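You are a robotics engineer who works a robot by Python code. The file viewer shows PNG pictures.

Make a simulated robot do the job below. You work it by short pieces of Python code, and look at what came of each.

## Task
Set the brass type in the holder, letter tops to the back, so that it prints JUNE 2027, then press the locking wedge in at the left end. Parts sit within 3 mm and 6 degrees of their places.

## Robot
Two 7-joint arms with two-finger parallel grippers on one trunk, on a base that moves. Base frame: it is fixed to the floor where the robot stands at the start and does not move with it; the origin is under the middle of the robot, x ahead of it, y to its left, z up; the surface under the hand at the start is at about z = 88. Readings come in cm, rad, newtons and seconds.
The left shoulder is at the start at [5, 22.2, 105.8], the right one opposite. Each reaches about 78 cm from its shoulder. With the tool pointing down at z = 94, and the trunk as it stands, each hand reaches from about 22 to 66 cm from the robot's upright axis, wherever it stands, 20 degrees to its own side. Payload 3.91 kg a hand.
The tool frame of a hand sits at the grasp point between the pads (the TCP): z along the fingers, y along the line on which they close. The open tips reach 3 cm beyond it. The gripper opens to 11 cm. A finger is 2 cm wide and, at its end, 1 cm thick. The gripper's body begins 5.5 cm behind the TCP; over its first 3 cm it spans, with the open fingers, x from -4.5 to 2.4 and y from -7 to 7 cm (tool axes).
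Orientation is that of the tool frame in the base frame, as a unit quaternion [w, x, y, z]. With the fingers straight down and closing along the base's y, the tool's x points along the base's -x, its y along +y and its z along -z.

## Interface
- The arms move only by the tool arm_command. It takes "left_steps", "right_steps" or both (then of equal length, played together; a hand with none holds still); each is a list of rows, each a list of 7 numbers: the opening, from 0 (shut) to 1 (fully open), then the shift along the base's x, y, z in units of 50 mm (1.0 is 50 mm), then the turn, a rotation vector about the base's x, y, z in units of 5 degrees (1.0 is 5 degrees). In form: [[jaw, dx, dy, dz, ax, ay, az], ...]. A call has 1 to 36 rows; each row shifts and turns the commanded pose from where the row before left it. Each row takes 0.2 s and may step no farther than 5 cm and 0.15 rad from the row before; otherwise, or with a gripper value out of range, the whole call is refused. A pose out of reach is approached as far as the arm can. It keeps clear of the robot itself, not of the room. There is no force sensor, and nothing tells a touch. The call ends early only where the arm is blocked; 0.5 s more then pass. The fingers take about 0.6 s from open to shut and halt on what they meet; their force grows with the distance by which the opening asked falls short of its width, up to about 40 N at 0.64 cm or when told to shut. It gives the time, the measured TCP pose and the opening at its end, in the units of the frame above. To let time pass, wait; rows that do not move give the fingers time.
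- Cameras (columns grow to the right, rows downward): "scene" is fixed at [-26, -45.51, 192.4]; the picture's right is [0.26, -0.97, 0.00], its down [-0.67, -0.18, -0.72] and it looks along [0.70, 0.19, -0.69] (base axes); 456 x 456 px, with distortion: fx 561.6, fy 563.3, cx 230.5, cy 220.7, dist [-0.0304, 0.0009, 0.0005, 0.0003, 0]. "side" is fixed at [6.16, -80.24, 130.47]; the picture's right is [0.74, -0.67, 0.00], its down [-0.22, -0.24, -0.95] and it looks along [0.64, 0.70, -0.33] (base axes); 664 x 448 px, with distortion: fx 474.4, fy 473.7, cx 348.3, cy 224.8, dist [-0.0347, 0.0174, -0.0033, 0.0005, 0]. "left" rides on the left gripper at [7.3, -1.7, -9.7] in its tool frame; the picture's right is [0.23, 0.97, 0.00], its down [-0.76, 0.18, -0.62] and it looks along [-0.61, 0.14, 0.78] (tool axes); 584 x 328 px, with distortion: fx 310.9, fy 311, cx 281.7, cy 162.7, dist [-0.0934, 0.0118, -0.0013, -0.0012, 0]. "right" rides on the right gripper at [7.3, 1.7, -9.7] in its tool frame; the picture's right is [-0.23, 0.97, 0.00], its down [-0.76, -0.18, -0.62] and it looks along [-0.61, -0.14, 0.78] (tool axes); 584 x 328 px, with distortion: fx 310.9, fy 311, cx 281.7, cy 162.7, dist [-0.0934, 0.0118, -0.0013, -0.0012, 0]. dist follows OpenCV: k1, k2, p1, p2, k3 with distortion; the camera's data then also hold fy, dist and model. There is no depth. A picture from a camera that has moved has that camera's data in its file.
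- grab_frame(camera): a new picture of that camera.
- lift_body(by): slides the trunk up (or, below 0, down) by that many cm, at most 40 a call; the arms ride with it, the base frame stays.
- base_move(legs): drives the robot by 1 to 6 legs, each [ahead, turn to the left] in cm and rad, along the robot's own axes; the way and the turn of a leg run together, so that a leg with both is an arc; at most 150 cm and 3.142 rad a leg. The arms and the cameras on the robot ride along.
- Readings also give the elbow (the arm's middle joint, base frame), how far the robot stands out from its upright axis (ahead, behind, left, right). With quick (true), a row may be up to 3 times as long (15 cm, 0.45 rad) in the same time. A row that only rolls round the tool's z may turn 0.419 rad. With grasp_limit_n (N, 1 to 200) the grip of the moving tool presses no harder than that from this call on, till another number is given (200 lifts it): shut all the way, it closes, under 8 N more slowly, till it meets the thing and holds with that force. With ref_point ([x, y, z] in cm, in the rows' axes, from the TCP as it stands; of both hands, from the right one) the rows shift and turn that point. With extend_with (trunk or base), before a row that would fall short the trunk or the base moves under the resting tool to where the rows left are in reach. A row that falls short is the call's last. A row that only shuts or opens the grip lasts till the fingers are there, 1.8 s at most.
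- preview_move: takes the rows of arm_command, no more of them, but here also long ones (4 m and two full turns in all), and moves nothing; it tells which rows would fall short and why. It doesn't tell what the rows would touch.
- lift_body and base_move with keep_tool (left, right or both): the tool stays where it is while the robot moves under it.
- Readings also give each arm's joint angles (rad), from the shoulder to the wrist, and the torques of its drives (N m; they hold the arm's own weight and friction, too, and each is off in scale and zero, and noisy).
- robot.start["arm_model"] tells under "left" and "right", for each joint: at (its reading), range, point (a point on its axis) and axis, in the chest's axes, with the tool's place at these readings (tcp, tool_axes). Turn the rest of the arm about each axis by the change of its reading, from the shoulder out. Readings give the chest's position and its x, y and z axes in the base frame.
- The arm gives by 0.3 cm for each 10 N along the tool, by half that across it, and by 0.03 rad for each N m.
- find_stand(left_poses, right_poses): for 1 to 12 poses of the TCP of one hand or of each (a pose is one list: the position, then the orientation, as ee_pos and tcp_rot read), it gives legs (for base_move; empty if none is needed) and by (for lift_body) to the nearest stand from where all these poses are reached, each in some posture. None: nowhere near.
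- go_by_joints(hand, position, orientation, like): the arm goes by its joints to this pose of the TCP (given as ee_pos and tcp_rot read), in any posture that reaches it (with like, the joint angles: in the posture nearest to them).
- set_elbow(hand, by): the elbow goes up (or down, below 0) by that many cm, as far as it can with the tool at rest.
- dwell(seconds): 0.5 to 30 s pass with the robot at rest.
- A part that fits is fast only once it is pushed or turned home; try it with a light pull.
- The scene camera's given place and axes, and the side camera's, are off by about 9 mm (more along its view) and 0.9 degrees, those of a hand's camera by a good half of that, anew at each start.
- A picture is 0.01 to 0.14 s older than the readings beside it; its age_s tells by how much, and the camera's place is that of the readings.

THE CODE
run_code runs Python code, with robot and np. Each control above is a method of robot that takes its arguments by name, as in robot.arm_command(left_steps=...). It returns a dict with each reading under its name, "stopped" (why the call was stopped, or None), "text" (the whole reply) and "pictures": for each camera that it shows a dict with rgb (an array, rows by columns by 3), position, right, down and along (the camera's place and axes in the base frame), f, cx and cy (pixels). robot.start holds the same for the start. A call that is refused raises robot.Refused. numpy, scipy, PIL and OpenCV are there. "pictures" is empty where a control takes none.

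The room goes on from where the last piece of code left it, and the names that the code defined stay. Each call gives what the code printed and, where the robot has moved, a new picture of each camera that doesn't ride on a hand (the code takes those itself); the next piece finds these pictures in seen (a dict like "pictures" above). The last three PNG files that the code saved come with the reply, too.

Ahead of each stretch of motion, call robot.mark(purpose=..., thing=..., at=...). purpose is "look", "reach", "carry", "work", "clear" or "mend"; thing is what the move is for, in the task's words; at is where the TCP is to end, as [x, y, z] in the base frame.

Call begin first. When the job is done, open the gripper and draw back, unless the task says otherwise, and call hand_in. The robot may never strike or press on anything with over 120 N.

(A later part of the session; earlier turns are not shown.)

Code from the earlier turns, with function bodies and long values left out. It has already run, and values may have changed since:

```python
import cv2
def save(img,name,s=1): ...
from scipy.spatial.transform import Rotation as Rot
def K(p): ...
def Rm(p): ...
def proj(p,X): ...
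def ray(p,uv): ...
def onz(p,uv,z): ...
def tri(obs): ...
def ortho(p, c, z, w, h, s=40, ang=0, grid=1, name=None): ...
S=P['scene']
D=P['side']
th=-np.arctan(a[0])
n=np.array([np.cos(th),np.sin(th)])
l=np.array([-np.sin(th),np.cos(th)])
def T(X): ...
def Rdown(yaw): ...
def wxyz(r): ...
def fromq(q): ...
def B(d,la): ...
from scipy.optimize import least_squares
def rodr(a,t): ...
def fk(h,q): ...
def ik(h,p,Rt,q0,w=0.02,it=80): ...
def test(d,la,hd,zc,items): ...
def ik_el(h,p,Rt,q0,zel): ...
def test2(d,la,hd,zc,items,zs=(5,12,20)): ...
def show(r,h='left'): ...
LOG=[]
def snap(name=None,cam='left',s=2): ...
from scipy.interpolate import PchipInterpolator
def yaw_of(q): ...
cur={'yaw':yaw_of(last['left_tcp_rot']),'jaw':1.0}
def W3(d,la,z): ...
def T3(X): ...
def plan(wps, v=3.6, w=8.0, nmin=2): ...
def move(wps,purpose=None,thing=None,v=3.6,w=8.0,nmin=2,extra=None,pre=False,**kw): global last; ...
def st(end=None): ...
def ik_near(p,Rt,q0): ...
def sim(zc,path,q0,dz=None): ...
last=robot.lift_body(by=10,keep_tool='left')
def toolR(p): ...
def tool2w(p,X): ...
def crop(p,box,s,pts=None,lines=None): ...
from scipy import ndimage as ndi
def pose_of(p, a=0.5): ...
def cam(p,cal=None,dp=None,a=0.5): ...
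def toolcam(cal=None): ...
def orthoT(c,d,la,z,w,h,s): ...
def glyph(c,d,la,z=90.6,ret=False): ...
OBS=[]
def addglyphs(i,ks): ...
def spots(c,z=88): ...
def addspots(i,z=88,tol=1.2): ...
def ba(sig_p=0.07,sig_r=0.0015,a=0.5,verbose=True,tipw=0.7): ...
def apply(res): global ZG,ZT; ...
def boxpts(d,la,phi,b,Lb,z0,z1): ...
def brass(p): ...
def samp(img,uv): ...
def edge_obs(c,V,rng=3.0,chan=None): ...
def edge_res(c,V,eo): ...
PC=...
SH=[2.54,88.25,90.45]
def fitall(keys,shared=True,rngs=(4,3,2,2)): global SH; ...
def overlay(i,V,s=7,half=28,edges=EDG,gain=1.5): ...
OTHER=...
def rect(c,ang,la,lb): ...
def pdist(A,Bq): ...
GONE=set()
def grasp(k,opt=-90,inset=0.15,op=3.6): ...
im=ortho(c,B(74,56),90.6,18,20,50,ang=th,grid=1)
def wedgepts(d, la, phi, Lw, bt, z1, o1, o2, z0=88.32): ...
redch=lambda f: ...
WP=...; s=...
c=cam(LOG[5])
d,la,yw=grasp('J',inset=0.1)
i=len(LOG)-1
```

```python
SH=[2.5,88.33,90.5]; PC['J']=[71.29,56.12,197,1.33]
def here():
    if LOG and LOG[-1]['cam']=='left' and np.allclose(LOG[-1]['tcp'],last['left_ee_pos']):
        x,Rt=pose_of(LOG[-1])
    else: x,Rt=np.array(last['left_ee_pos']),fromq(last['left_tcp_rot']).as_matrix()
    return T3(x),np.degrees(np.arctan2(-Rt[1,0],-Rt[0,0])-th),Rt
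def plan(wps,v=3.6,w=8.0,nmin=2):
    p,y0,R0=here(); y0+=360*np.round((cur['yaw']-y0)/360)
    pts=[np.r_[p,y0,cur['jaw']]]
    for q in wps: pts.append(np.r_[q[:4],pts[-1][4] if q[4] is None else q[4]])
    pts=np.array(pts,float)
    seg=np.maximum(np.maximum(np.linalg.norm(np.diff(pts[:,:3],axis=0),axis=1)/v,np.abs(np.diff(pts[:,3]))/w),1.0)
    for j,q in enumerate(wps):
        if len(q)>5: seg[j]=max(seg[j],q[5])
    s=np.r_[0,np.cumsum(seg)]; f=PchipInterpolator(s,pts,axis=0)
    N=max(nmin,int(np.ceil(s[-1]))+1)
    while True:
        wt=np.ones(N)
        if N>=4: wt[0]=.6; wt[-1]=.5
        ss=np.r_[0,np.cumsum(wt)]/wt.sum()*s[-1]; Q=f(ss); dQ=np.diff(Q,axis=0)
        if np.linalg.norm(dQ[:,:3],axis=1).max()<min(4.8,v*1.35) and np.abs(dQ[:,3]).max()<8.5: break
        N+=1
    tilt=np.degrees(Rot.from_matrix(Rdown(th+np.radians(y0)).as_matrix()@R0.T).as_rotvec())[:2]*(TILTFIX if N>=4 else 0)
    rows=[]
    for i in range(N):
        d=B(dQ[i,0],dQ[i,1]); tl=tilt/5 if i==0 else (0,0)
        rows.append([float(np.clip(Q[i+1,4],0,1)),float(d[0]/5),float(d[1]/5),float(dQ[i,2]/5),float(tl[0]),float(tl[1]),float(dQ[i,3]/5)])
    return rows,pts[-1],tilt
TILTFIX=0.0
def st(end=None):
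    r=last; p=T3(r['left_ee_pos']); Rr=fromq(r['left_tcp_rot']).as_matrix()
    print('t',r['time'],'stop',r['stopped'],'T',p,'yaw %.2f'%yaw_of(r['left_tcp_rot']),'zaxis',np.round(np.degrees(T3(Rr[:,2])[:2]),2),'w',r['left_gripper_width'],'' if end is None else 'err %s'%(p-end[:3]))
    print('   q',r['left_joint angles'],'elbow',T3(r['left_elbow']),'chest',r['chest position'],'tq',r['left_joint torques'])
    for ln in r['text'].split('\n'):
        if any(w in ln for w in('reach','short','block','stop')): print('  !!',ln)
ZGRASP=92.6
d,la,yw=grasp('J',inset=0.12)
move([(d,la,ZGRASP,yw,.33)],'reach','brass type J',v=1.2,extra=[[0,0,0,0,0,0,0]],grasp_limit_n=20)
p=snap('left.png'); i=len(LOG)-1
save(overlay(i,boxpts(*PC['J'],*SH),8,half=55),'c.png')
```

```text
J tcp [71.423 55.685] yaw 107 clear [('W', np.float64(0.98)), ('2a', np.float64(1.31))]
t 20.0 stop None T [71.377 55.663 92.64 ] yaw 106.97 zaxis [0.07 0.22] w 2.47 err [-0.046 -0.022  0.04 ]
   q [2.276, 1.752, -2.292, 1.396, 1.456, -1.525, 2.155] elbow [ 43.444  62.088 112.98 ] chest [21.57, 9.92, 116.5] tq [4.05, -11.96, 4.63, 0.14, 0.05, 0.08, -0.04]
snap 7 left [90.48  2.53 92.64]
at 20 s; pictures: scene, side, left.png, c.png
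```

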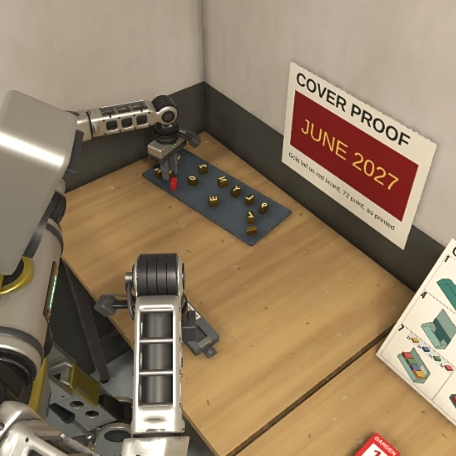

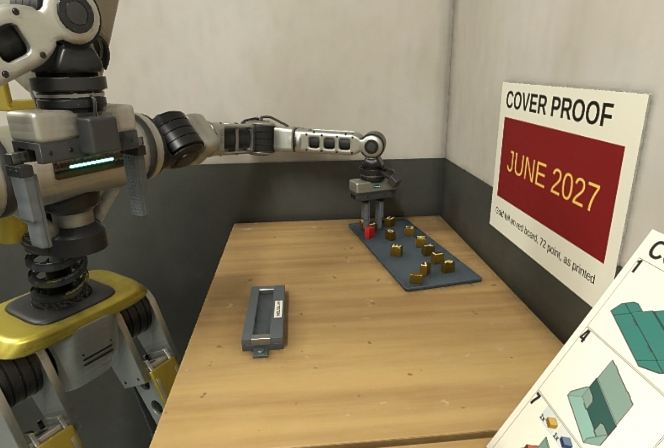

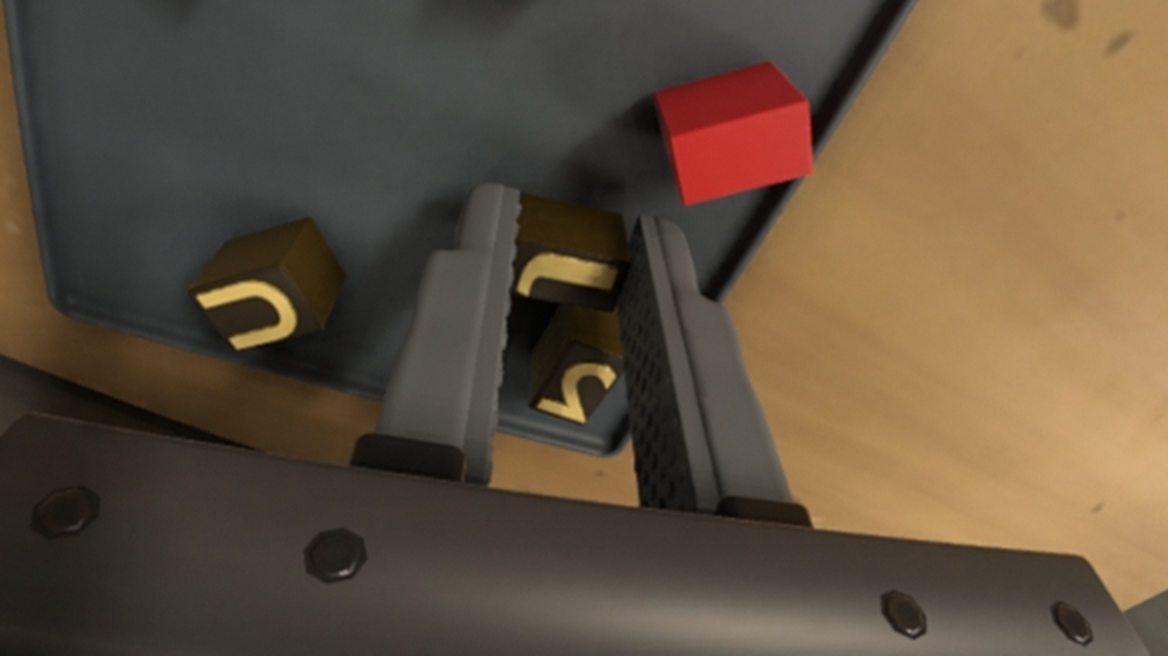

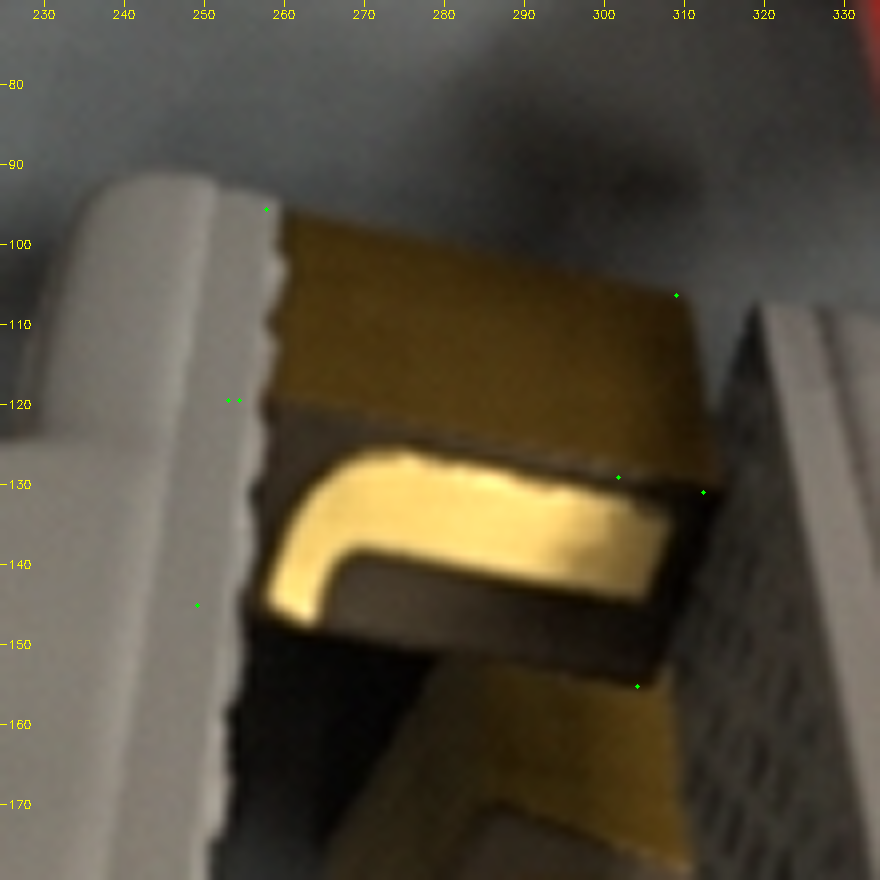

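```python
GONE.add('J')
h,y0,_=here()
wps=[(h[0]-.05,h[1]-.1,96,y0-1,0,2),(58.5,36.5,99,5,0),(48,20,98.5,-78,0)]
move(wps,pre=True)
move(wps,'carry','brass type J')
p=snap('left.png'); i=len(LOG)-1
ortho(cam(p),B(45.3,14),90,24,12,50,ang=th,name='o1.png');
```

```text
32 every row is in reach
t 26.8 stop None T [48.069 20.05  98.38 ] yaw -78.24 zaxis [-0.15 -0.07] w 2.47 err [ 0.069  0.05  -0.12 ]
   q [2.04, 1.012, -2.028, 2.374, 1.707, -1.361, 0.524] elbow [ 54.787  47.466 122.96 ] chest [21.55, 9.77, 116.02] tq [8.8, -2.0, 3.73, -0.89, -0.03, 0.13, -0.04]
snap 8 left [ 50.6  -12.34  98.38]
at 27 s; pictures: scene, side, left.png, o1.png
```

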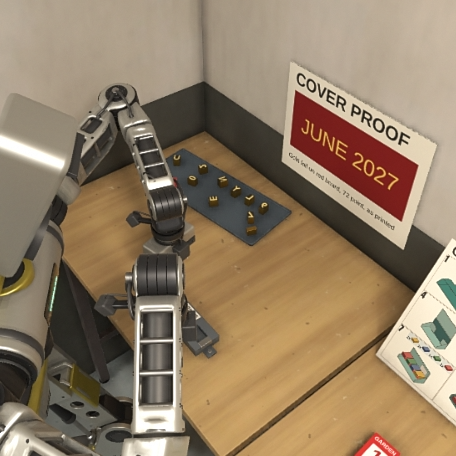

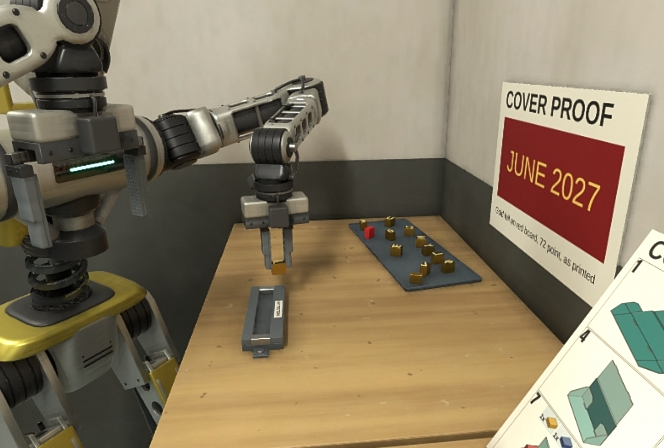

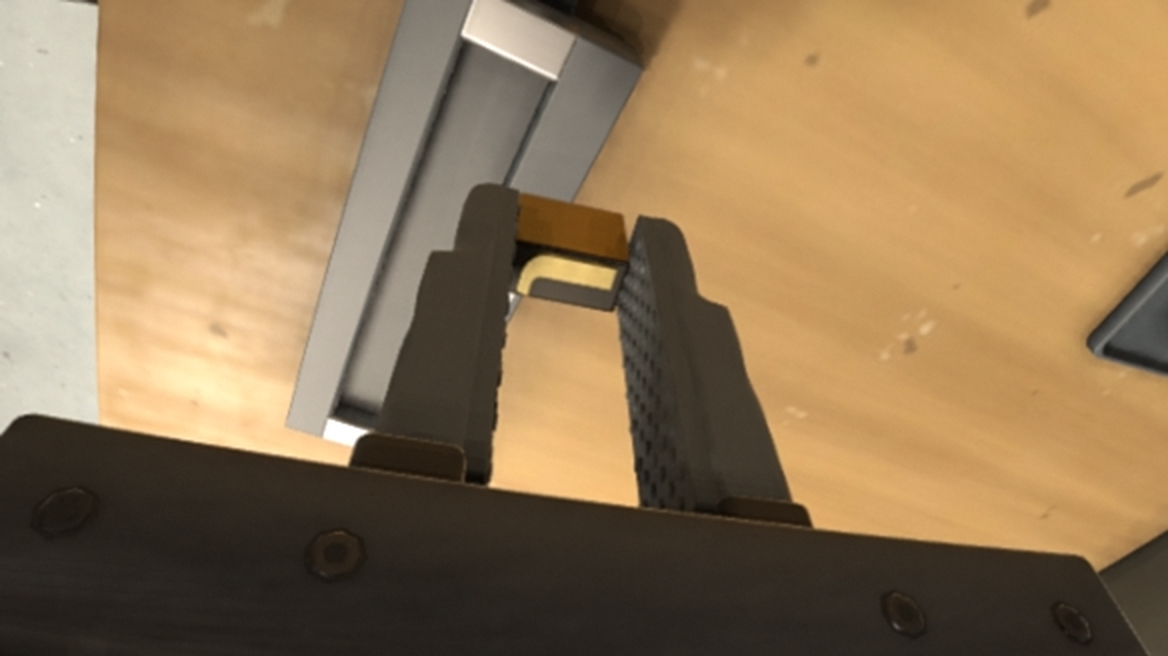

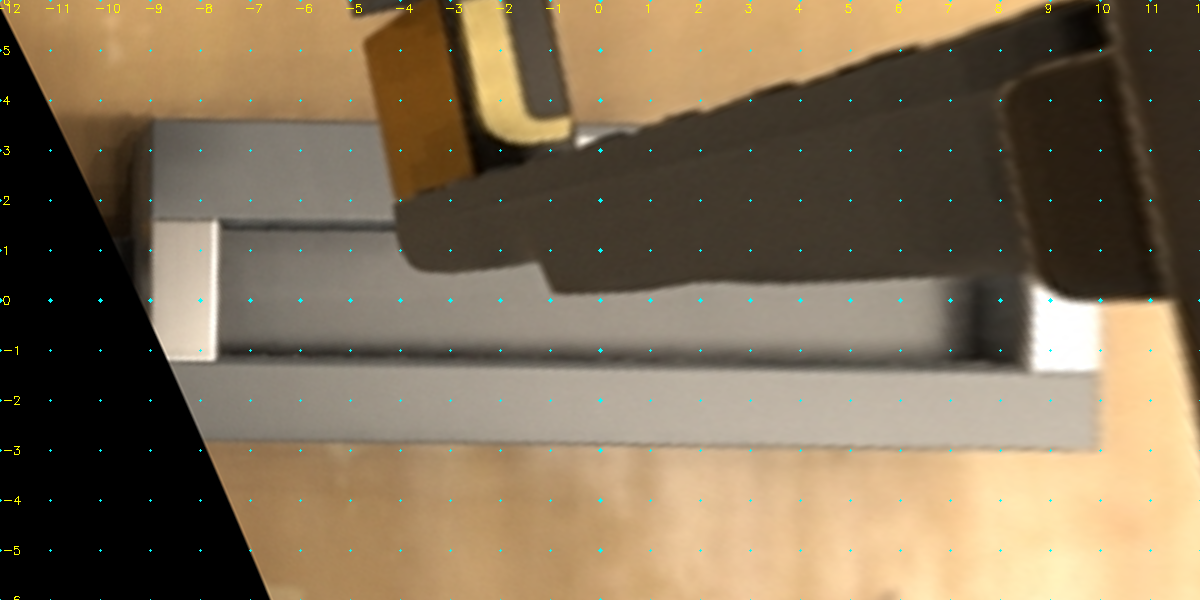

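```python
addspots(8,ZT); 
for j in (5,6,7): addspots(j,ZT)
addglyphs(6,['U','2a']); addglyphs(7,['U','2a'])
res=ba(); apply(res)
move([(45.4,7.1,95.3,-90.5,0)],'carry','brass type J',v=3.2)
p=snap('left.png'); i=len(LOG)-1
ortho(cam(p),B(45.3,7),90,14,10,80,ang=th,name='o1.png');
```

```text
8 [('s0', [82.7, 11.2]), ('s2', [65.2, 17.5]), ('s7', [53.9, 25.0]), ('s18', [38.4, 6.2])]
5 [('s19', [88.4, 61.7]), ('s13', [58.1, 62.2]), ('s14', [51.8, 63.5])]
6 [('s17', [65.2, 64.2]), ('s16', [45.7, 56.4])]
7 [('s16', [45.7, 56.4])]
6 U [76.97  60.334 90.621]
6 2a [69.312 58.88  90.621]
7 U [76.928 60.358 90.621]
7 2a [69.259 59.408 90.621]
cost 62.120482740786656 t [-0.301 -0.069  0.674] [0.067 0.03  0.09 ] r [-0.127 -0.17   0.136] [0.094 0.121 0.119] g,hw 0.2603156354332443 0.971739733809105 zg,zs 90.66346514764822 87.98635918119597 [0.126 0.107]
0 rms 0.08 8 [-0.023  0.015 -0.008] [-0.001  0.007  0.014]
2 rms 0.07 13 [ 0.004 -0.062  0.016] [-0.02   0.003  0.036]
3 rms 0.13 12 [-0.022  0.037 -0.029] [ 0.046  0.007 -0.1  ]
4 rms 0.34 6 [0.058 0.067 0.066] [ 0.001 -0.003  0.017]
5 rms 0.04 2 [-0.04  -0.006  0.018] [0.008 0.015 0.018]
6 rms 0.41 4 [ 0.044  0.025 -0.072] [0.005 0.029 0.058]
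7 rms 2.50 3 [-0.047 -0.062 -0.017] [-0.02  -0.069 -0.077]
8 rms 0.02 3 [ 0.029 -0.016  0.025] [-0.013 -0.017  0.007]
tips [-0.343 -0.361 -0.34   0.214  0.343  0.108  0.694  0.014  0.782  0.419 -0.524 -0.358 -0.804 -0.11 ]
t 28.4 stop None T [45.477  6.869 95.33 ] yaw -90.32 zaxis [-0.1   0.31] w 2.47 err [ 0.077 -0.231  0.03 ]
   q [1.873, 0.487, -1.962, 2.035, 1.712, -1.241, 0.494] elbow [ 56.735  31.592 123.86 ] chest [21.54, 9.77, 116.06] tq [11.53, 0.83, 4.26, -0.64, -0.05, 0.11, 0.02]
snap 9 left [ 40.7  -21.42  95.33]
at 28 s; pictures: scene, side, left.png, o1.png
```

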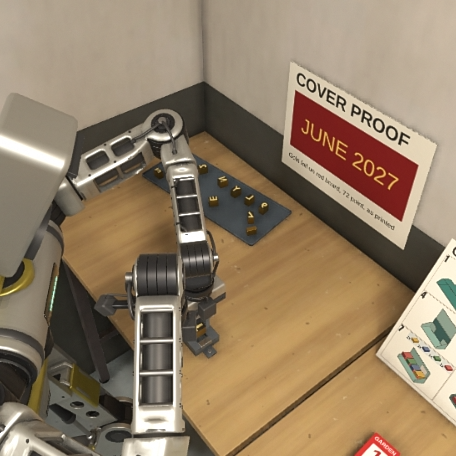

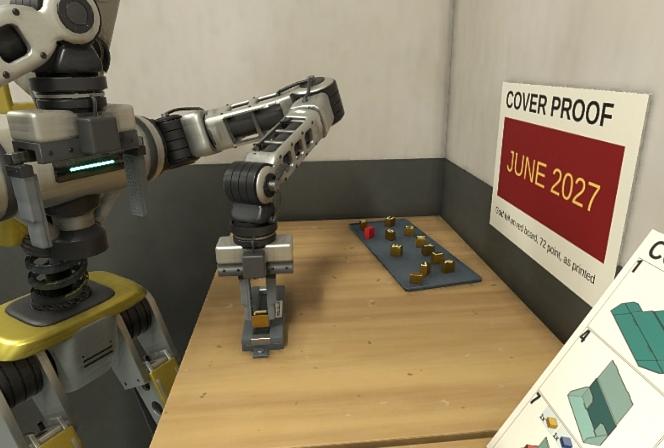

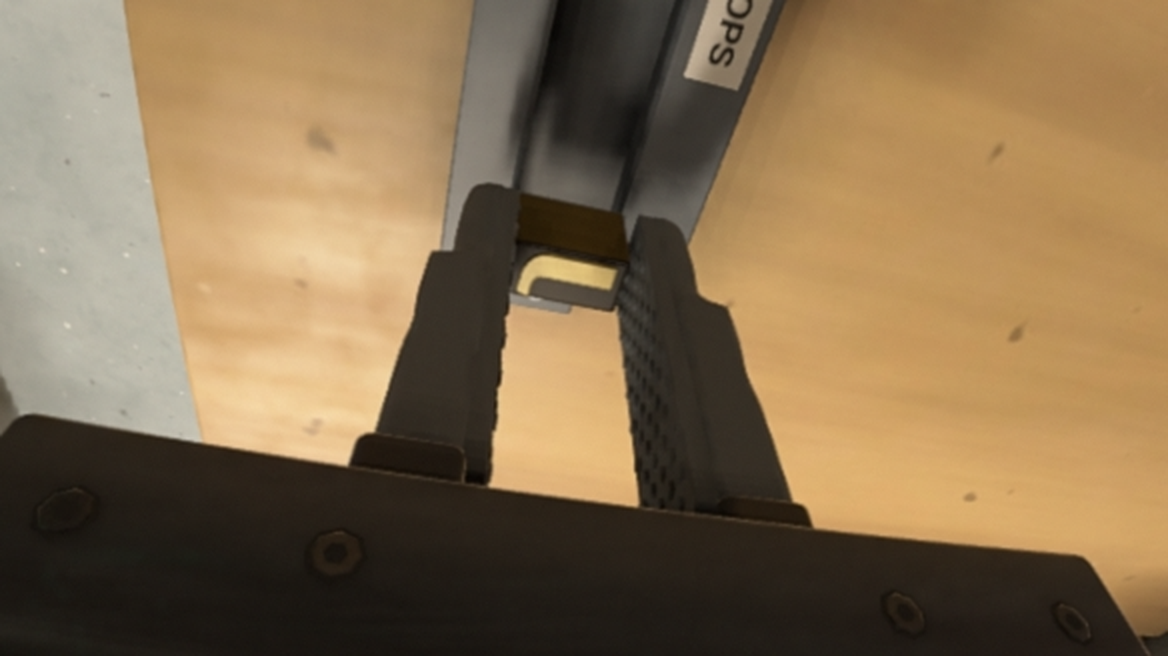

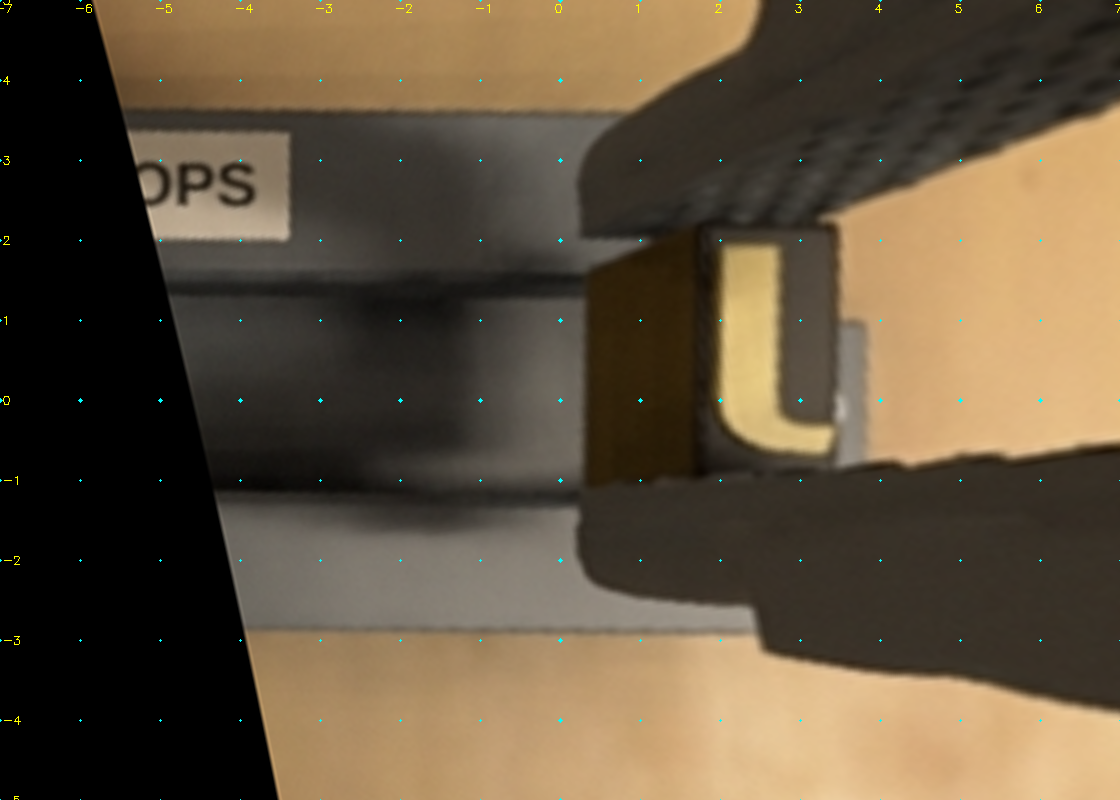

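```python
OBS=[o for o in OBS if not(o[0] in(6,7) and o[1]=='g2a')]
addspots(9,ZT)
res=ba(); apply(res)
save(np.vstack([crop(LOG[0],(195,0,425,90),5)]),'a.png')
save(np.hstack([crop(LOG[8],(190,0,330,110),6)[:660],crop(LOG[8],(130,150,200,260),6)]),'b.png')
save(crop(LOG[9],(215,0,405,165),6),'c.png')
```

```text
9 [('s4', [62.7, 4.3]), ('s6', [57.4, 10.2]), ('s18', [38.5, 6.1]), ('s20', [37.9, 1.0])]
cost 12.432703762619704 t [-0.331 -0.062  0.697] [0.06  0.028 0.076] r [-0.094 -0.119  0.114] [0.085 0.117 0.107] g,hw 0.23358103507884 0.9684280384415359 zg,zs 90.61833387431545 87.94304045168006 [0.132 0.105]
0 rms 0.08 10 [-0.009 -0.002 -0.005] [-0.02  -0.006  0.02 ]
2 rms 0.06 13 [ 0.003 -0.066  0.011] [-0.021  0.     0.025]
3 rms 0.08 12 [-0.018  0.031 -0.039] [ 0.054  0.04  -0.125]
4 rms 0.09 6 [0.033 0.05  0.062] [ 0.005 -0.023  0.024]
5 rms 0.06 2 [-0.055 -0.017  0.015] [0.007 0.018 0.029]
6 rms 0.09 3 [ 0.01   0.019 -0.048] [-0.026 -0.019  0.012]
7 rms 0.03 2 [ 0.021 -0.022 -0.024] [-0.002 -0.001 -0.019]
8 rms 0.06 4 [ 0.033 -0.029  0.054] [-0.017  0.01   0.038]
9 rms 0.04 3 [-0.019  0.034 -0.022] [ 0.008  0.002 -0.025]
tips [-0.293 -0.447 -0.324  0.113  0.386  0.183  0.744  0.076  0.877  0.356 -0.523 -0.302 -0.794 -0.066]
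at 28 s; pictures: a.png, b.png, c.png
```

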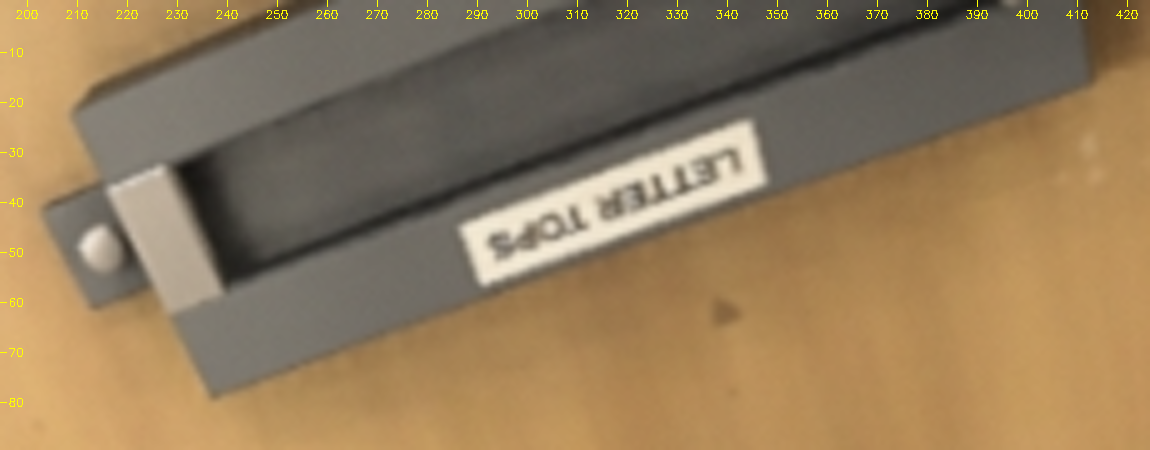

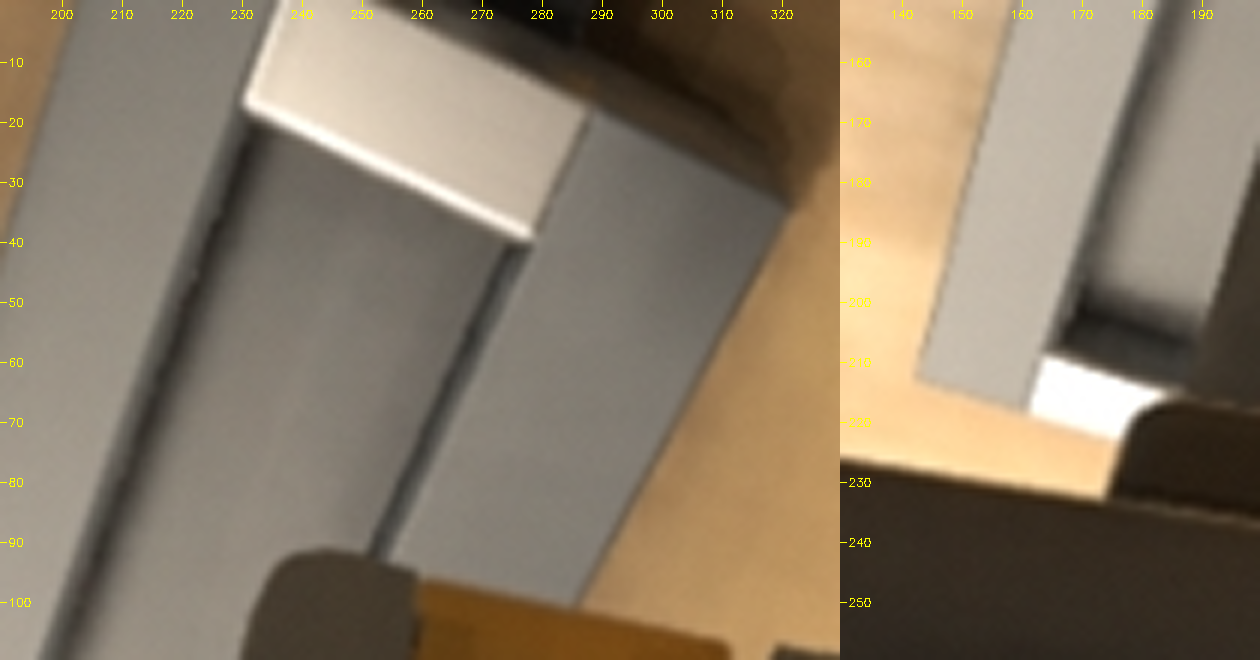

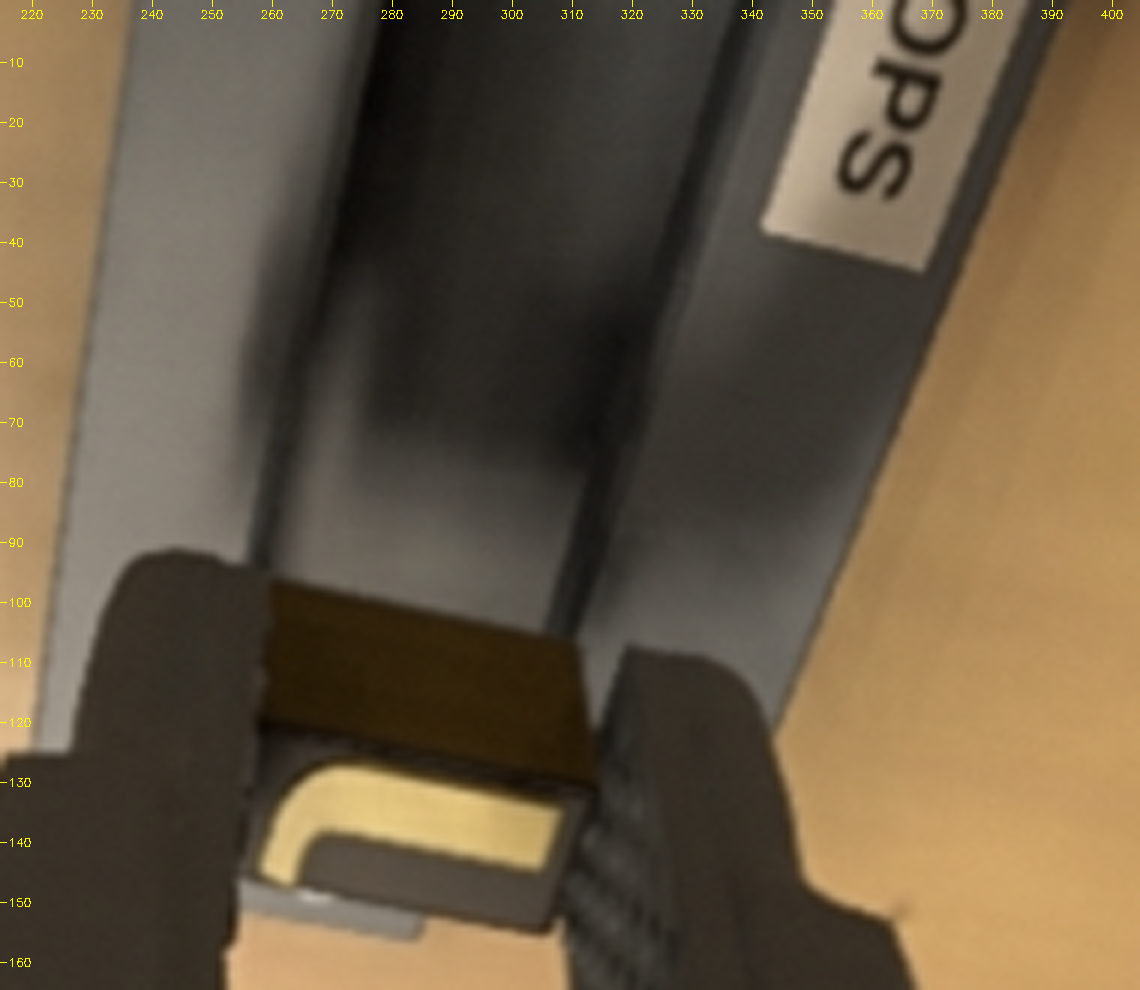

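```python
HP={'hRF':{0:(209.0,22.2),8:(142.3,212.7)},'hLB':{0:(413.5,15.5),8:(321.5,34.3)},'hA':{0:(285.8,44.7),9:(341.2,37.8)},'hB':{0:(290.7,57.3),9:(368.5,45.2)},'hS':{0:(227.5,32.2),8:(163.3,208.3)},'hSo':{0:(216,37),8:(161,218)}}
for k,v in HP.items():
    for i,uv in v.items(): OBS.append((i,k,np.array(uv,float)))
res=ba(); apply(res)
for k in HP: print(k,T3(res[4][k]))
c0,c8,c9=cam(LOG[0]),cam(LOG[8]),cam(LOG[9])
ZR=float(np.mean([res[4][k][2] for k in HP])); print('ZR',ZR)
print('right stop p0',T3(onz(c0,[[227.5,32.2],[239.5,58],[228.3,62.3],[236.8,79.3]],ZR)))
print('left stop p8',T3(onz(c8,[[230,17.5],[278.5,40],[288.5,17.8]],ZR)))
for z in (88.9,89,89.1,89.2): print('floor at right stop',z,T3(onz(c8,[[169.5,201.3],[187,206.2]],z)))
tc=toolcam()
def ontool(uv,axis,val):
    d=ray(tc,uv); t=(val-tc['position'][axis])/d[:,axis]; return tc['position']+d*t[:,None]
x7,R7=cam(LOG[7])['x'],cam(LOG[7])['Rt']; print('grasp z',x7[2])
zb=x7[2]-88.33; zs=x7[2]-90.5
print('bottom edge',ontool([[260,95.8],[310.7,106.7]],2,zb))
print('top near',ontool([[258,120],[314,130.5]],2,zs),'top far',ontool([[256,146],[306.5,155.5]],2,zs))
print('tips',ontool([[259.3,94.5],[319.3,107.2]],2,3))
def profile(c,la,z,d0=41.5,d1=50,half=.4):
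    ds=np.arange(d0,d1,0.02); ls=np.linspace(la-half,la+half,9)
    X=np.dstack([ds[None,:,None]*n+ls[:,None,None]*l,np.full((9,len(ds)),z)])
    uv=proj(c,X); return ds,samp(c['rgb'].astype(float).mean(2),uv).mean(0),samp(c['rgb'][...,0].astype(float),uv).mean(0)
def edges(c,la,z):
    ds,g,rch=profile(c,la,z); gr=ndi.gaussian_filter1d(g,1.5,order=1)
    pk=[j for j in range(2,len(ds)-2) if abs(gr[j])>0.5 and abs(gr[j])>=np.abs(gr[j-2:j+3]).max()]
    return [(round(float(ds[j]),2),round(float(gr[j]),1)) for j in pk]
for c,nm,las in ((c0,0,(7,9,13)),(c8,8,(7,10,14,19,20.5)),(c9,9,(7.3,8,9.7))):
    for la in las: print(nm,la,edges(c,la,ZR))
print('pose9',T3(c9['x']),np.degrees(T3(c9['Rt'][:,2])),np.degrees(np.arctan2(-c9['Rt'][1,0],-c9['Rt'][0,0])-th))
```

```text
cost 16.502586650278005 t [-0.32  -0.062  0.688] [0.058 0.028 0.076] r [-0.091 -0.137  0.119] [0.084 0.112 0.104] g,hw 0.24302086542401674 0.9694331305482299 zg,zs 90.63509857577436 87.95523955034406 [0.128 0.102]
0 rms 0.17 16 [-0.01   0.006 -0.008] [-0.015 -0.012  0.003]
2 rms 0.06 13 [ 0.003 -0.068  0.01 ] [-0.019  0.001  0.022]
3 rms 0.08 12 [-0.017  0.029 -0.038] [ 0.053  0.042 -0.129]
4 rms 0.09 6 [0.035 0.048 0.062] [ 0.004 -0.023  0.024]
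5 rms 0.06 2 [-0.054 -0.017  0.014] [0.006 0.017 0.029]
6 rms 0.09 3 [ 0.011  0.02  -0.048] [-0.026 -0.02   0.013]
7 rms 0.03 2 [ 0.022 -0.021 -0.023] [-0.003 -0.003 -0.017]
8 rms 0.12 8 [ 0.012 -0.021  0.045] [-0.037 -0.006  0.077]
9 rms 0.08 5 [-0.004  0.022 -0.01 ] [ 0.027  0.021 -0.043]
tips [-0.286 -0.435 -0.309  0.121  0.386  0.178  0.74   0.07   0.865  0.363 -0.51  -0.304 -0.785 -0.069]
hRF [42.4    4.281 90.26 ]
hLB [48.86  22.997 90.366]
hA [47.32  10.369 89.844]
hB [48.61  10.403 90.079]
hS [43.931  5.5   90.172]
hSo [43.958  4.206 90.168]
ZR 90.14815103386998
right stop p0 [[43.958  5.486 90.148]
 [46.77   5.449 90.148]
 [46.751  4.16  90.148]
 [48.788  4.151 90.148]]
left stop p8 [[44.134 21.692 90.148]
 [46.946 21.676 90.148]
 [46.939 22.96  90.148]]
floor at right stop 88.9 [[44.167  5.092 88.9  ]
 [45.702  5.153 88.9  ]]
floor at right stop 89 [[44.171  5.208 89.   ]
 [45.698  5.268 89.   ]]
floor at right stop 89.1 [[44.175  5.324 89.1  ]
 [45.694  5.384 89.1  ]]
floor at right stop 89.2 [[44.179  5.44  89.2  ]
 [45.689  5.499 89.2  ]]
grasp z 92.59288711274358
bottom edge [[ 0.273 -1.241  4.263]
 [ 0.256  1.236  4.263]]
top near [[ 0.268 -1.205  2.093]
 [ 0.296  1.2    2.093]] top far [[-1.054 -1.053  2.093]
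 [-1.062  1.254  2.093]]
tips [[ 0.964 -1.331  3.   ]
 [ 0.957  1.323  3.   ]]
0 7 [(41.68, -0.7), (42.12, -5.8), (42.4, 4.4), (43.98, -4.3), (44.58, 0.5), (45.98, -0.7), (46.44, -3.6), (46.7, 5.8), (48.68, -1.0), (48.86, 2.0), (49.48, 0.6)]
0 9 [(41.62, -0.6), (41.82, -0.6), (42.14, -2.5), (42.44, 4.7), (43.98, -3.9), (44.16, 1.1), (46.06, -0.7), (46.46, -4.0), (46.72, 5.2), (48.68, -0.6), (48.88, 1.8)]
0 13 [(44.04, -3.0), (44.28, 0.7), (44.72, 0.5), (46.1, -0.7), (46.5, -3.2), (46.8, 4.6), (47.28, 12.1), (47.68, -4.1), (48.04, -0.7), (48.24, 7.1), (48.62, -11.7), (48.94, 1.3)]
8 7 [(42.34, -4.0), (42.48, 2.7), (43.92, -11.0), (44.12, -4.5), (44.3, 1.9), (44.62, 0.8), (44.84, 0.6), (45.66, 0.5), (45.82, -4.0), (46.06, -0.6), (49.42, -0.6)]
8 10 [(41.98, -0.8), (42.36, -3.1), (42.5, 4.5), (43.96, -11.2), (44.34, 3.8), (45.68, -12.4), (48.68, -0.5), (49.5, -0.6), (49.72, 11.2)]
8 14 [(42.42, -5.6), (42.54, 4.9), (43.98, -9.9), (44.38, 4.6), (45.48, -13.2), (48.46, 6.4), (48.66, 3.1), (48.78, -1.9), (48.9, 2.9), (49.36, 0.7)]
8 19 [(42.26, 0.7), (42.46, -3.4), (42.58, 3.1), (42.74, 0.9), (44.04, -7.8), (44.16, -5.9), (44.42, 4.8), (46.24, -0.9), (46.7, -7.4), (46.92, 8.2), (47.06, -0.7), (48.8, -3.5), (48.94, 3.7), (49.74, -0.5)]
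8 20.5 [(42.2, -0.7), (42.48, -1.5), (42.58, 2.8), (44.04, -7.2), (44.2, -6.3), (44.44, 4.6), (46.28, -0.9), (46.7, -6.8), (46.92, 7.8), (48.82, -3.5), (48.94, 3.7), (49.3, 0.9)]
9 7.3 [(41.74, -0.7), (41.88, -0.5), (42.36, -5.3), (42.48, 4.2), (43.32, -0.9), (43.62, -1.2), (43.94, -8.5), (44.18, 4.0), (45.76, -0.5), (46.52, -6.9), (46.68, -1.5), (46.84, 4.6), (47.08, 2.1), (47.32, 0.7), (48.02, 0.6), (48.28, 0.5), (48.74, -2.4), (48.84, 6.6), (49.32, 0.9)]
9 8 [(41.78, -0.7), (41.9, -0.7), (42.1, -0.5), (42.36, -3.9), (42.48, 4.2), (43.66, -4.1), (43.94, -4.3), (44.2, 3.6), (44.58, -1.8), (45.56, -0.5), (46.08, -0.7), (46.26, -0.6), (46.52, -4.0), (46.74, 1.6), (46.86, 2.7), (47.08, 0.7), (47.22, 0.6), (48.5, 1.2), (48.74, -2.0), (48.84, 7.4), (49.3, 0.9)]
9 9.7 [(41.64, -0.6), (42.4, -3.7), (42.5, 2.5), (43.64, -3.5), (43.96, -3.9), (44.12, -3.8), (44.3, 1.1), (45.0, 0.5), (45.08, 0.5), (46.22, -0.7), (46.32, -0.8), (46.72, 4.0), (46.86, 2.9), (47.42, -0.8), (48.6, 0.6), (48.84, 10.3), (49.28, 1.1), (49.9, 0.8)]
pose9 [45.408  6.967 95.368] [ -0.118   0.35  -57.295] -90.3861176878527
at 28 s; pictures: none, as the robot has not moved
```

```python
def chan_d(la): return 45.38+(la-7)*0.0092
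YH=-90.53; ZF=89.2; ZR=90.15
def here():
    if LOG and LOG[-1]['cam']=='left' and np.allclose(LOG[-1]['tcp'],last['left_ee_pos']):
        c=cam(LOG[-1]); x,Rt=c['x'],c['Rt']
    else: x,Rt=np.array(last['left_ee_pos']),fromq(last['left_tcp_rot']).as_matrix()
    return T3(x),np.degrees(np.arctan2(-Rt[1,0],-Rt[0,0])-th),Rt
move([(chan_d(6),6.82,94.5,YH,0),(chan_d(6),6.8,93.6,YH,0,2)],'carry','brass type J',v=0.8)
p=snap('left.png'); i=len(LOG)-1
print(here()[:2])
c=cam(p)
for la in (7.6,8.2,9.7): print(la,edges(c,la,ZR))
save(crop(p,(215,30,385,185),6),'c.png')
```

```text
t 29.6 stop None T [45.501  6.887 93.55 ] yaw -90.27 zaxis [-0.05  0.15] w 2.47 err [ 0.13   0.087 -0.05 ]
   q [1.836, 0.476, -1.983, 2.026, 1.667, -1.215, 0.506] elbow [ 57.181  31.374 122.55 ] chest [21.55, 9.77, 116.06] tq [11.21, -0.21, 4.35, -0.73, 0.0, 0.11, -0.03]
snap 10 left [ 40.73 -21.42  93.55]
(array([45.411,  6.935, 93.605]), np.float64(-90.28829608435066))
7.6 [(41.62, -0.5), (41.78, -0.8), (42.36, -6.8), (42.46, 5.8), (43.02, -6.3), (43.18, -4.4), (43.92, -0.7), (44.12, -2.7), (46.46, 0.9), (46.66, -1.6), (46.8, 4.1), (47.32, 0.5), (48.14, 2.9), (48.7, -2.1), (48.8, 9.5), (49.24, 0.8), (49.86, 0.5)]
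8.2 [(41.66, -0.8), (41.82, -0.7), (42.12, -0.8), (42.38, -5.3), (42.48, 5.4), (43.26, -6.7), (43.92, -1.4), (44.1, -3.1), (46.46, 1.5), (46.7, 2.5), (46.84, 1.2), (48.34, 2.1), (48.8, 9.4), (49.22, 0.9), (49.84, 0.6)]
9.7 [(41.56, -0.5), (41.72, -0.5), (42.4, -6.7), (42.48, 3.6), (43.52, -5.2), (43.94, -1.2), (44.1, -6.6), (44.28, 1.1), (44.6, 1.3), (45.02, 1.9), (45.36, 1.2), (45.9, -0.7), (46.1, -0.9), (46.28, -1.0), (46.48, -4.3), (46.7, 4.8), (46.84, 5.0), (46.94, -0.8), (47.22, -1.7), (48.8, 11.9), (49.22, 1.1), (49.76, 0.7)]
at 30 s; pictures: scene, side, left.png, c.png
```

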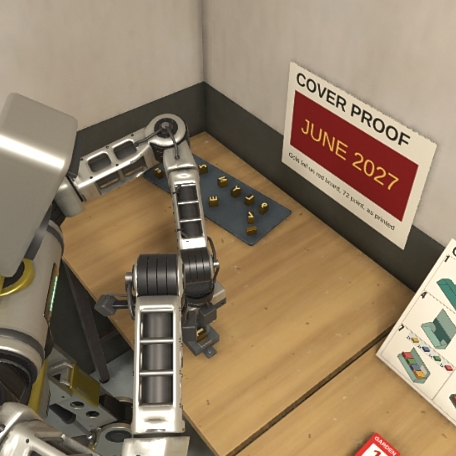

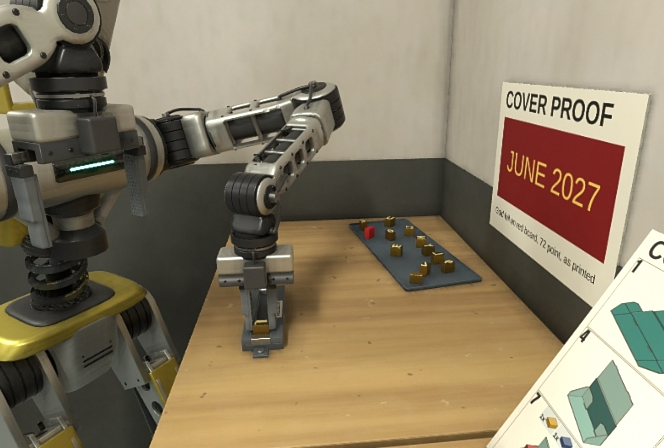

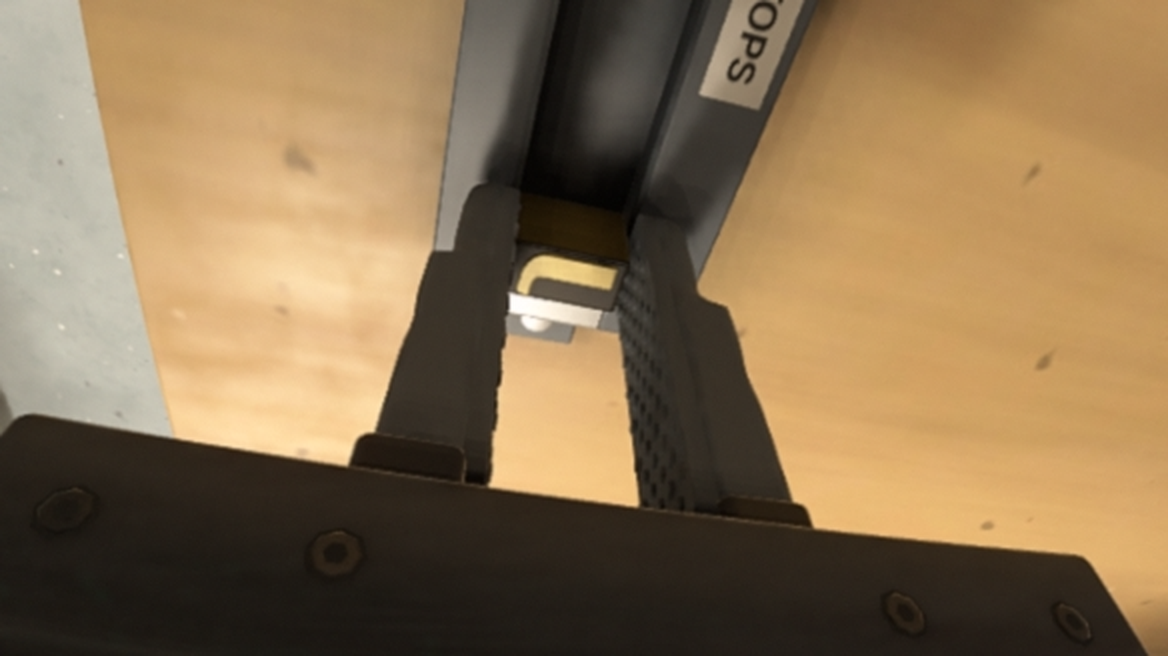

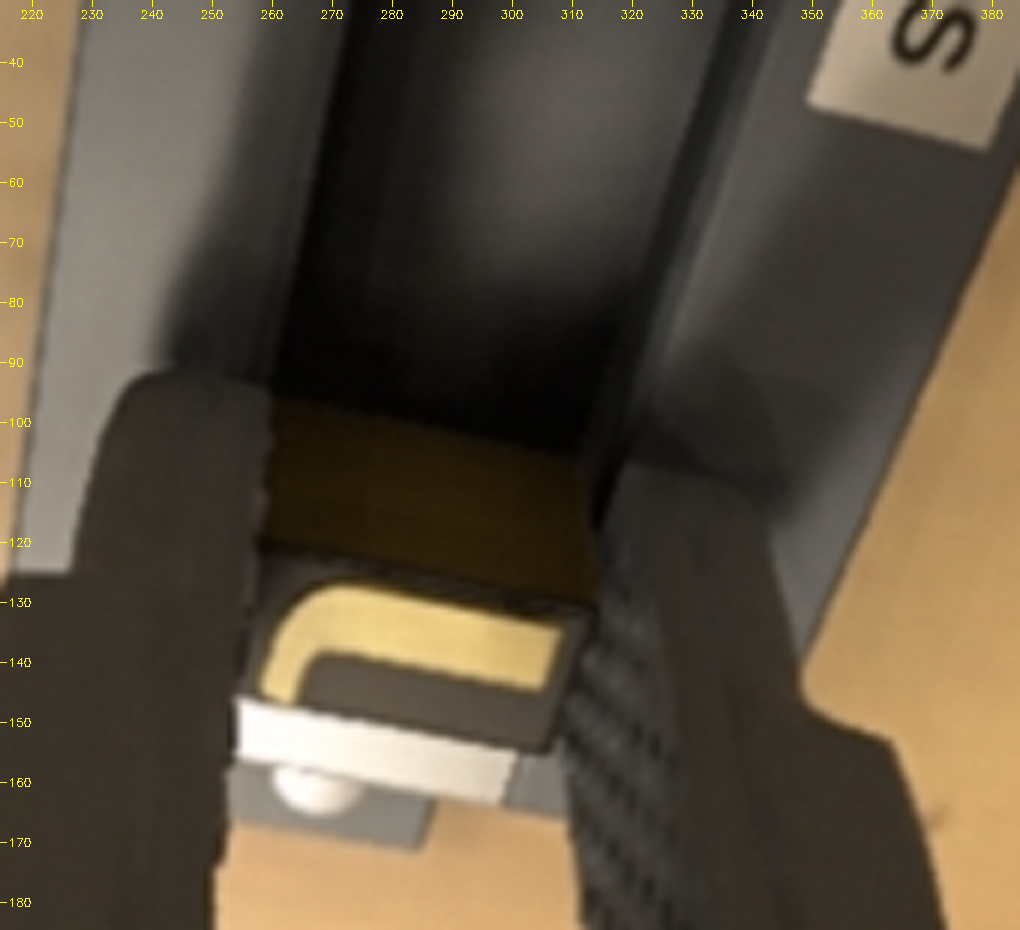

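```python
print(T3(onz(c,[[254,155.5],[298.5,163.5]],ZR)),T3(onz(c,[[349,47],[379.3,54.7]],ZR)),T3(onz(c9,[[341.2,37.8],[368.5,45.2]],ZR)))
h,y0,_=here()
move([(h[0]-.02,6.46,93.42,y0,0)],'carry','brass type J',v=0.3,nmin=2)
p=snap(); c=cam(p); print(here()[:2])
save(crop(p,(215,30,385,185),6),'c.png')
```

```text
[[44.432  4.317 90.15 ]
 [46.755  4.31  90.15 ]] [[47.231 10.561 90.15 ]
 [48.556 10.559 90.15 ]] [[47.244 10.443 90.15 ]
 [48.577 10.421 90.15 ]]
t 30.5 stop None T [45.458  6.558 93.37 ] yaw -90.16 zaxis [0.05 0.61] w 2.47 err [ 0.067  0.098 -0.05 ]
   q [1.831, 0.461, -1.983, 2.012, 1.669, -1.218, 0.51] elbow [ 56.845  30.581 122.54 ] chest [21.58, 9.81, 116.06] tq [11.18, -1.51, 5.45, -1.36, -0.19, 0.84, -0.03]
snap 11 left [ 40.5  -21.66  93.37]
(array([45.369,  6.65 , 93.385]), np.float64(-90.15395520673947))
at 31 s; pictures: scene, side, c.png
```

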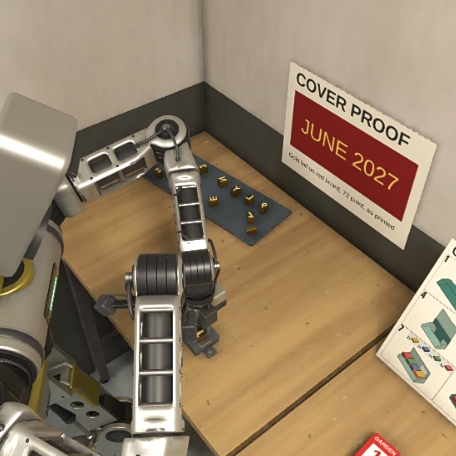

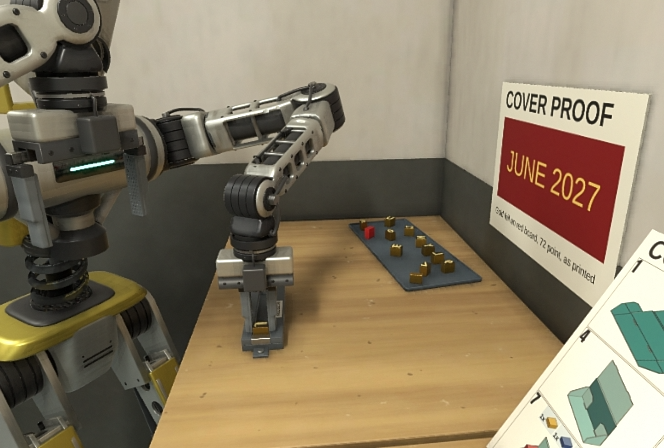

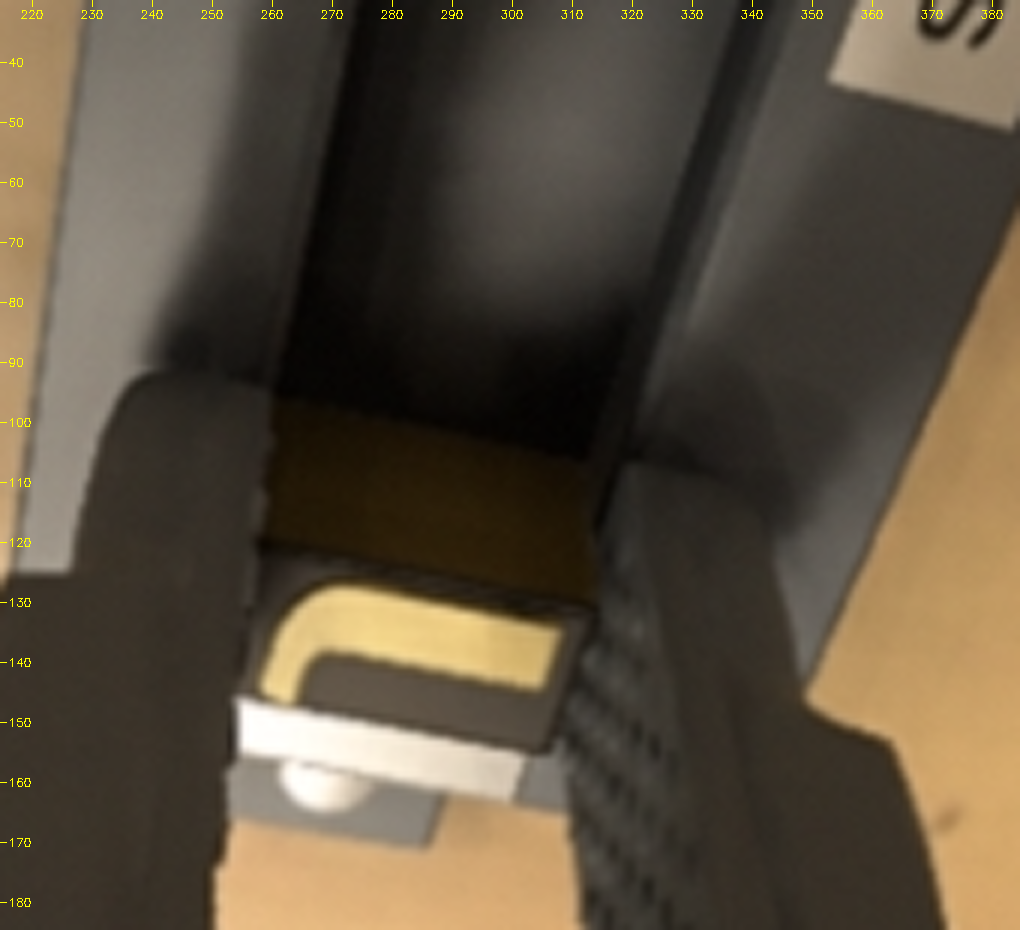

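```python
def release(thing,jaw=.33):
    global last
    robot.mark(purpose='clear',thing=thing,at=[float(x) for x in last['left_ee_pos']])
    last=robot.arm_command(left_steps=[[jaw,0,0,0,0,0,0]]); cur['jaw']=jaw; st()
release('brass type J')
p=snap(); c=cam(p)
save(crop(p,(215,30,385,185),6),'a.png')
def reach(k,thing,opt=-90,zh=95.0,inset=0.15,via=None,jaw=.33):
    d,la,yw=grasp(k,opt,inset); h,y0,_=here()
    wps=[(h[0]+.05,h[1]+.05,h[2]+2.6,y0,jaw,1.5)]
    mid=np.array([.5*(h[0]+d),.5*(h[1]+la)]) if via is None else via
    wps+=[(mid[0],mid[1],98.5,.5*(y0+yw),jaw),(d,la,zh,yw,jaw)]
    return wps
wps=reach('U','brass type U'); move(wps,pre=True)
move(wps,'reach','brass type U')
p=snap('left.png'); i=len(LOG)-1
save(overlay(i,boxpts(*PC['U'],*SH),8,half=55),'c.png')
```

```text
t 31.1 stop None T [45.465  6.463 93.44 ] yaw -90.52 zaxis [ 0.26 -0.  ] w 3.68 
   q [1.829, 0.464, -1.983, 2.016, 1.66, -1.211, 0.506] elbow [ 56.973  31.184 122.5  ] chest [21.55, 9.78, 116.06] tq [11.79, -0.47, 4.16, -0.83, -0.06, 0.14, -0.01]
snap 12 left [ 40.45 -21.74  93.44]
U tcp [76.858 60.47 ] yaw -40.9197407474508 clear [('2a', np.float64(3.9)), ('0', np.float64(5.62))]
20 every row is in reach
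t 36.3 stop None T [76.831 60.248 95.07 ] yaw -40.90 zaxis [0. 0.] w 3.68 err [-0.027 -0.223  0.07 ]
   q [1.85, 1.503, -1.984, 0.922, 1.665, -1.477, -0.703] elbow [ 48.176  58.493 116.67 ] chest [21.63, 9.81, 116.2] tq [5.03, -4.63, 3.58, -0.22, -0.05, 0.13, 0.0]
snap 13 left [97.59  2.99 95.07]
at 36 s; pictures: scene, side, a.png, left.png, c.png
```

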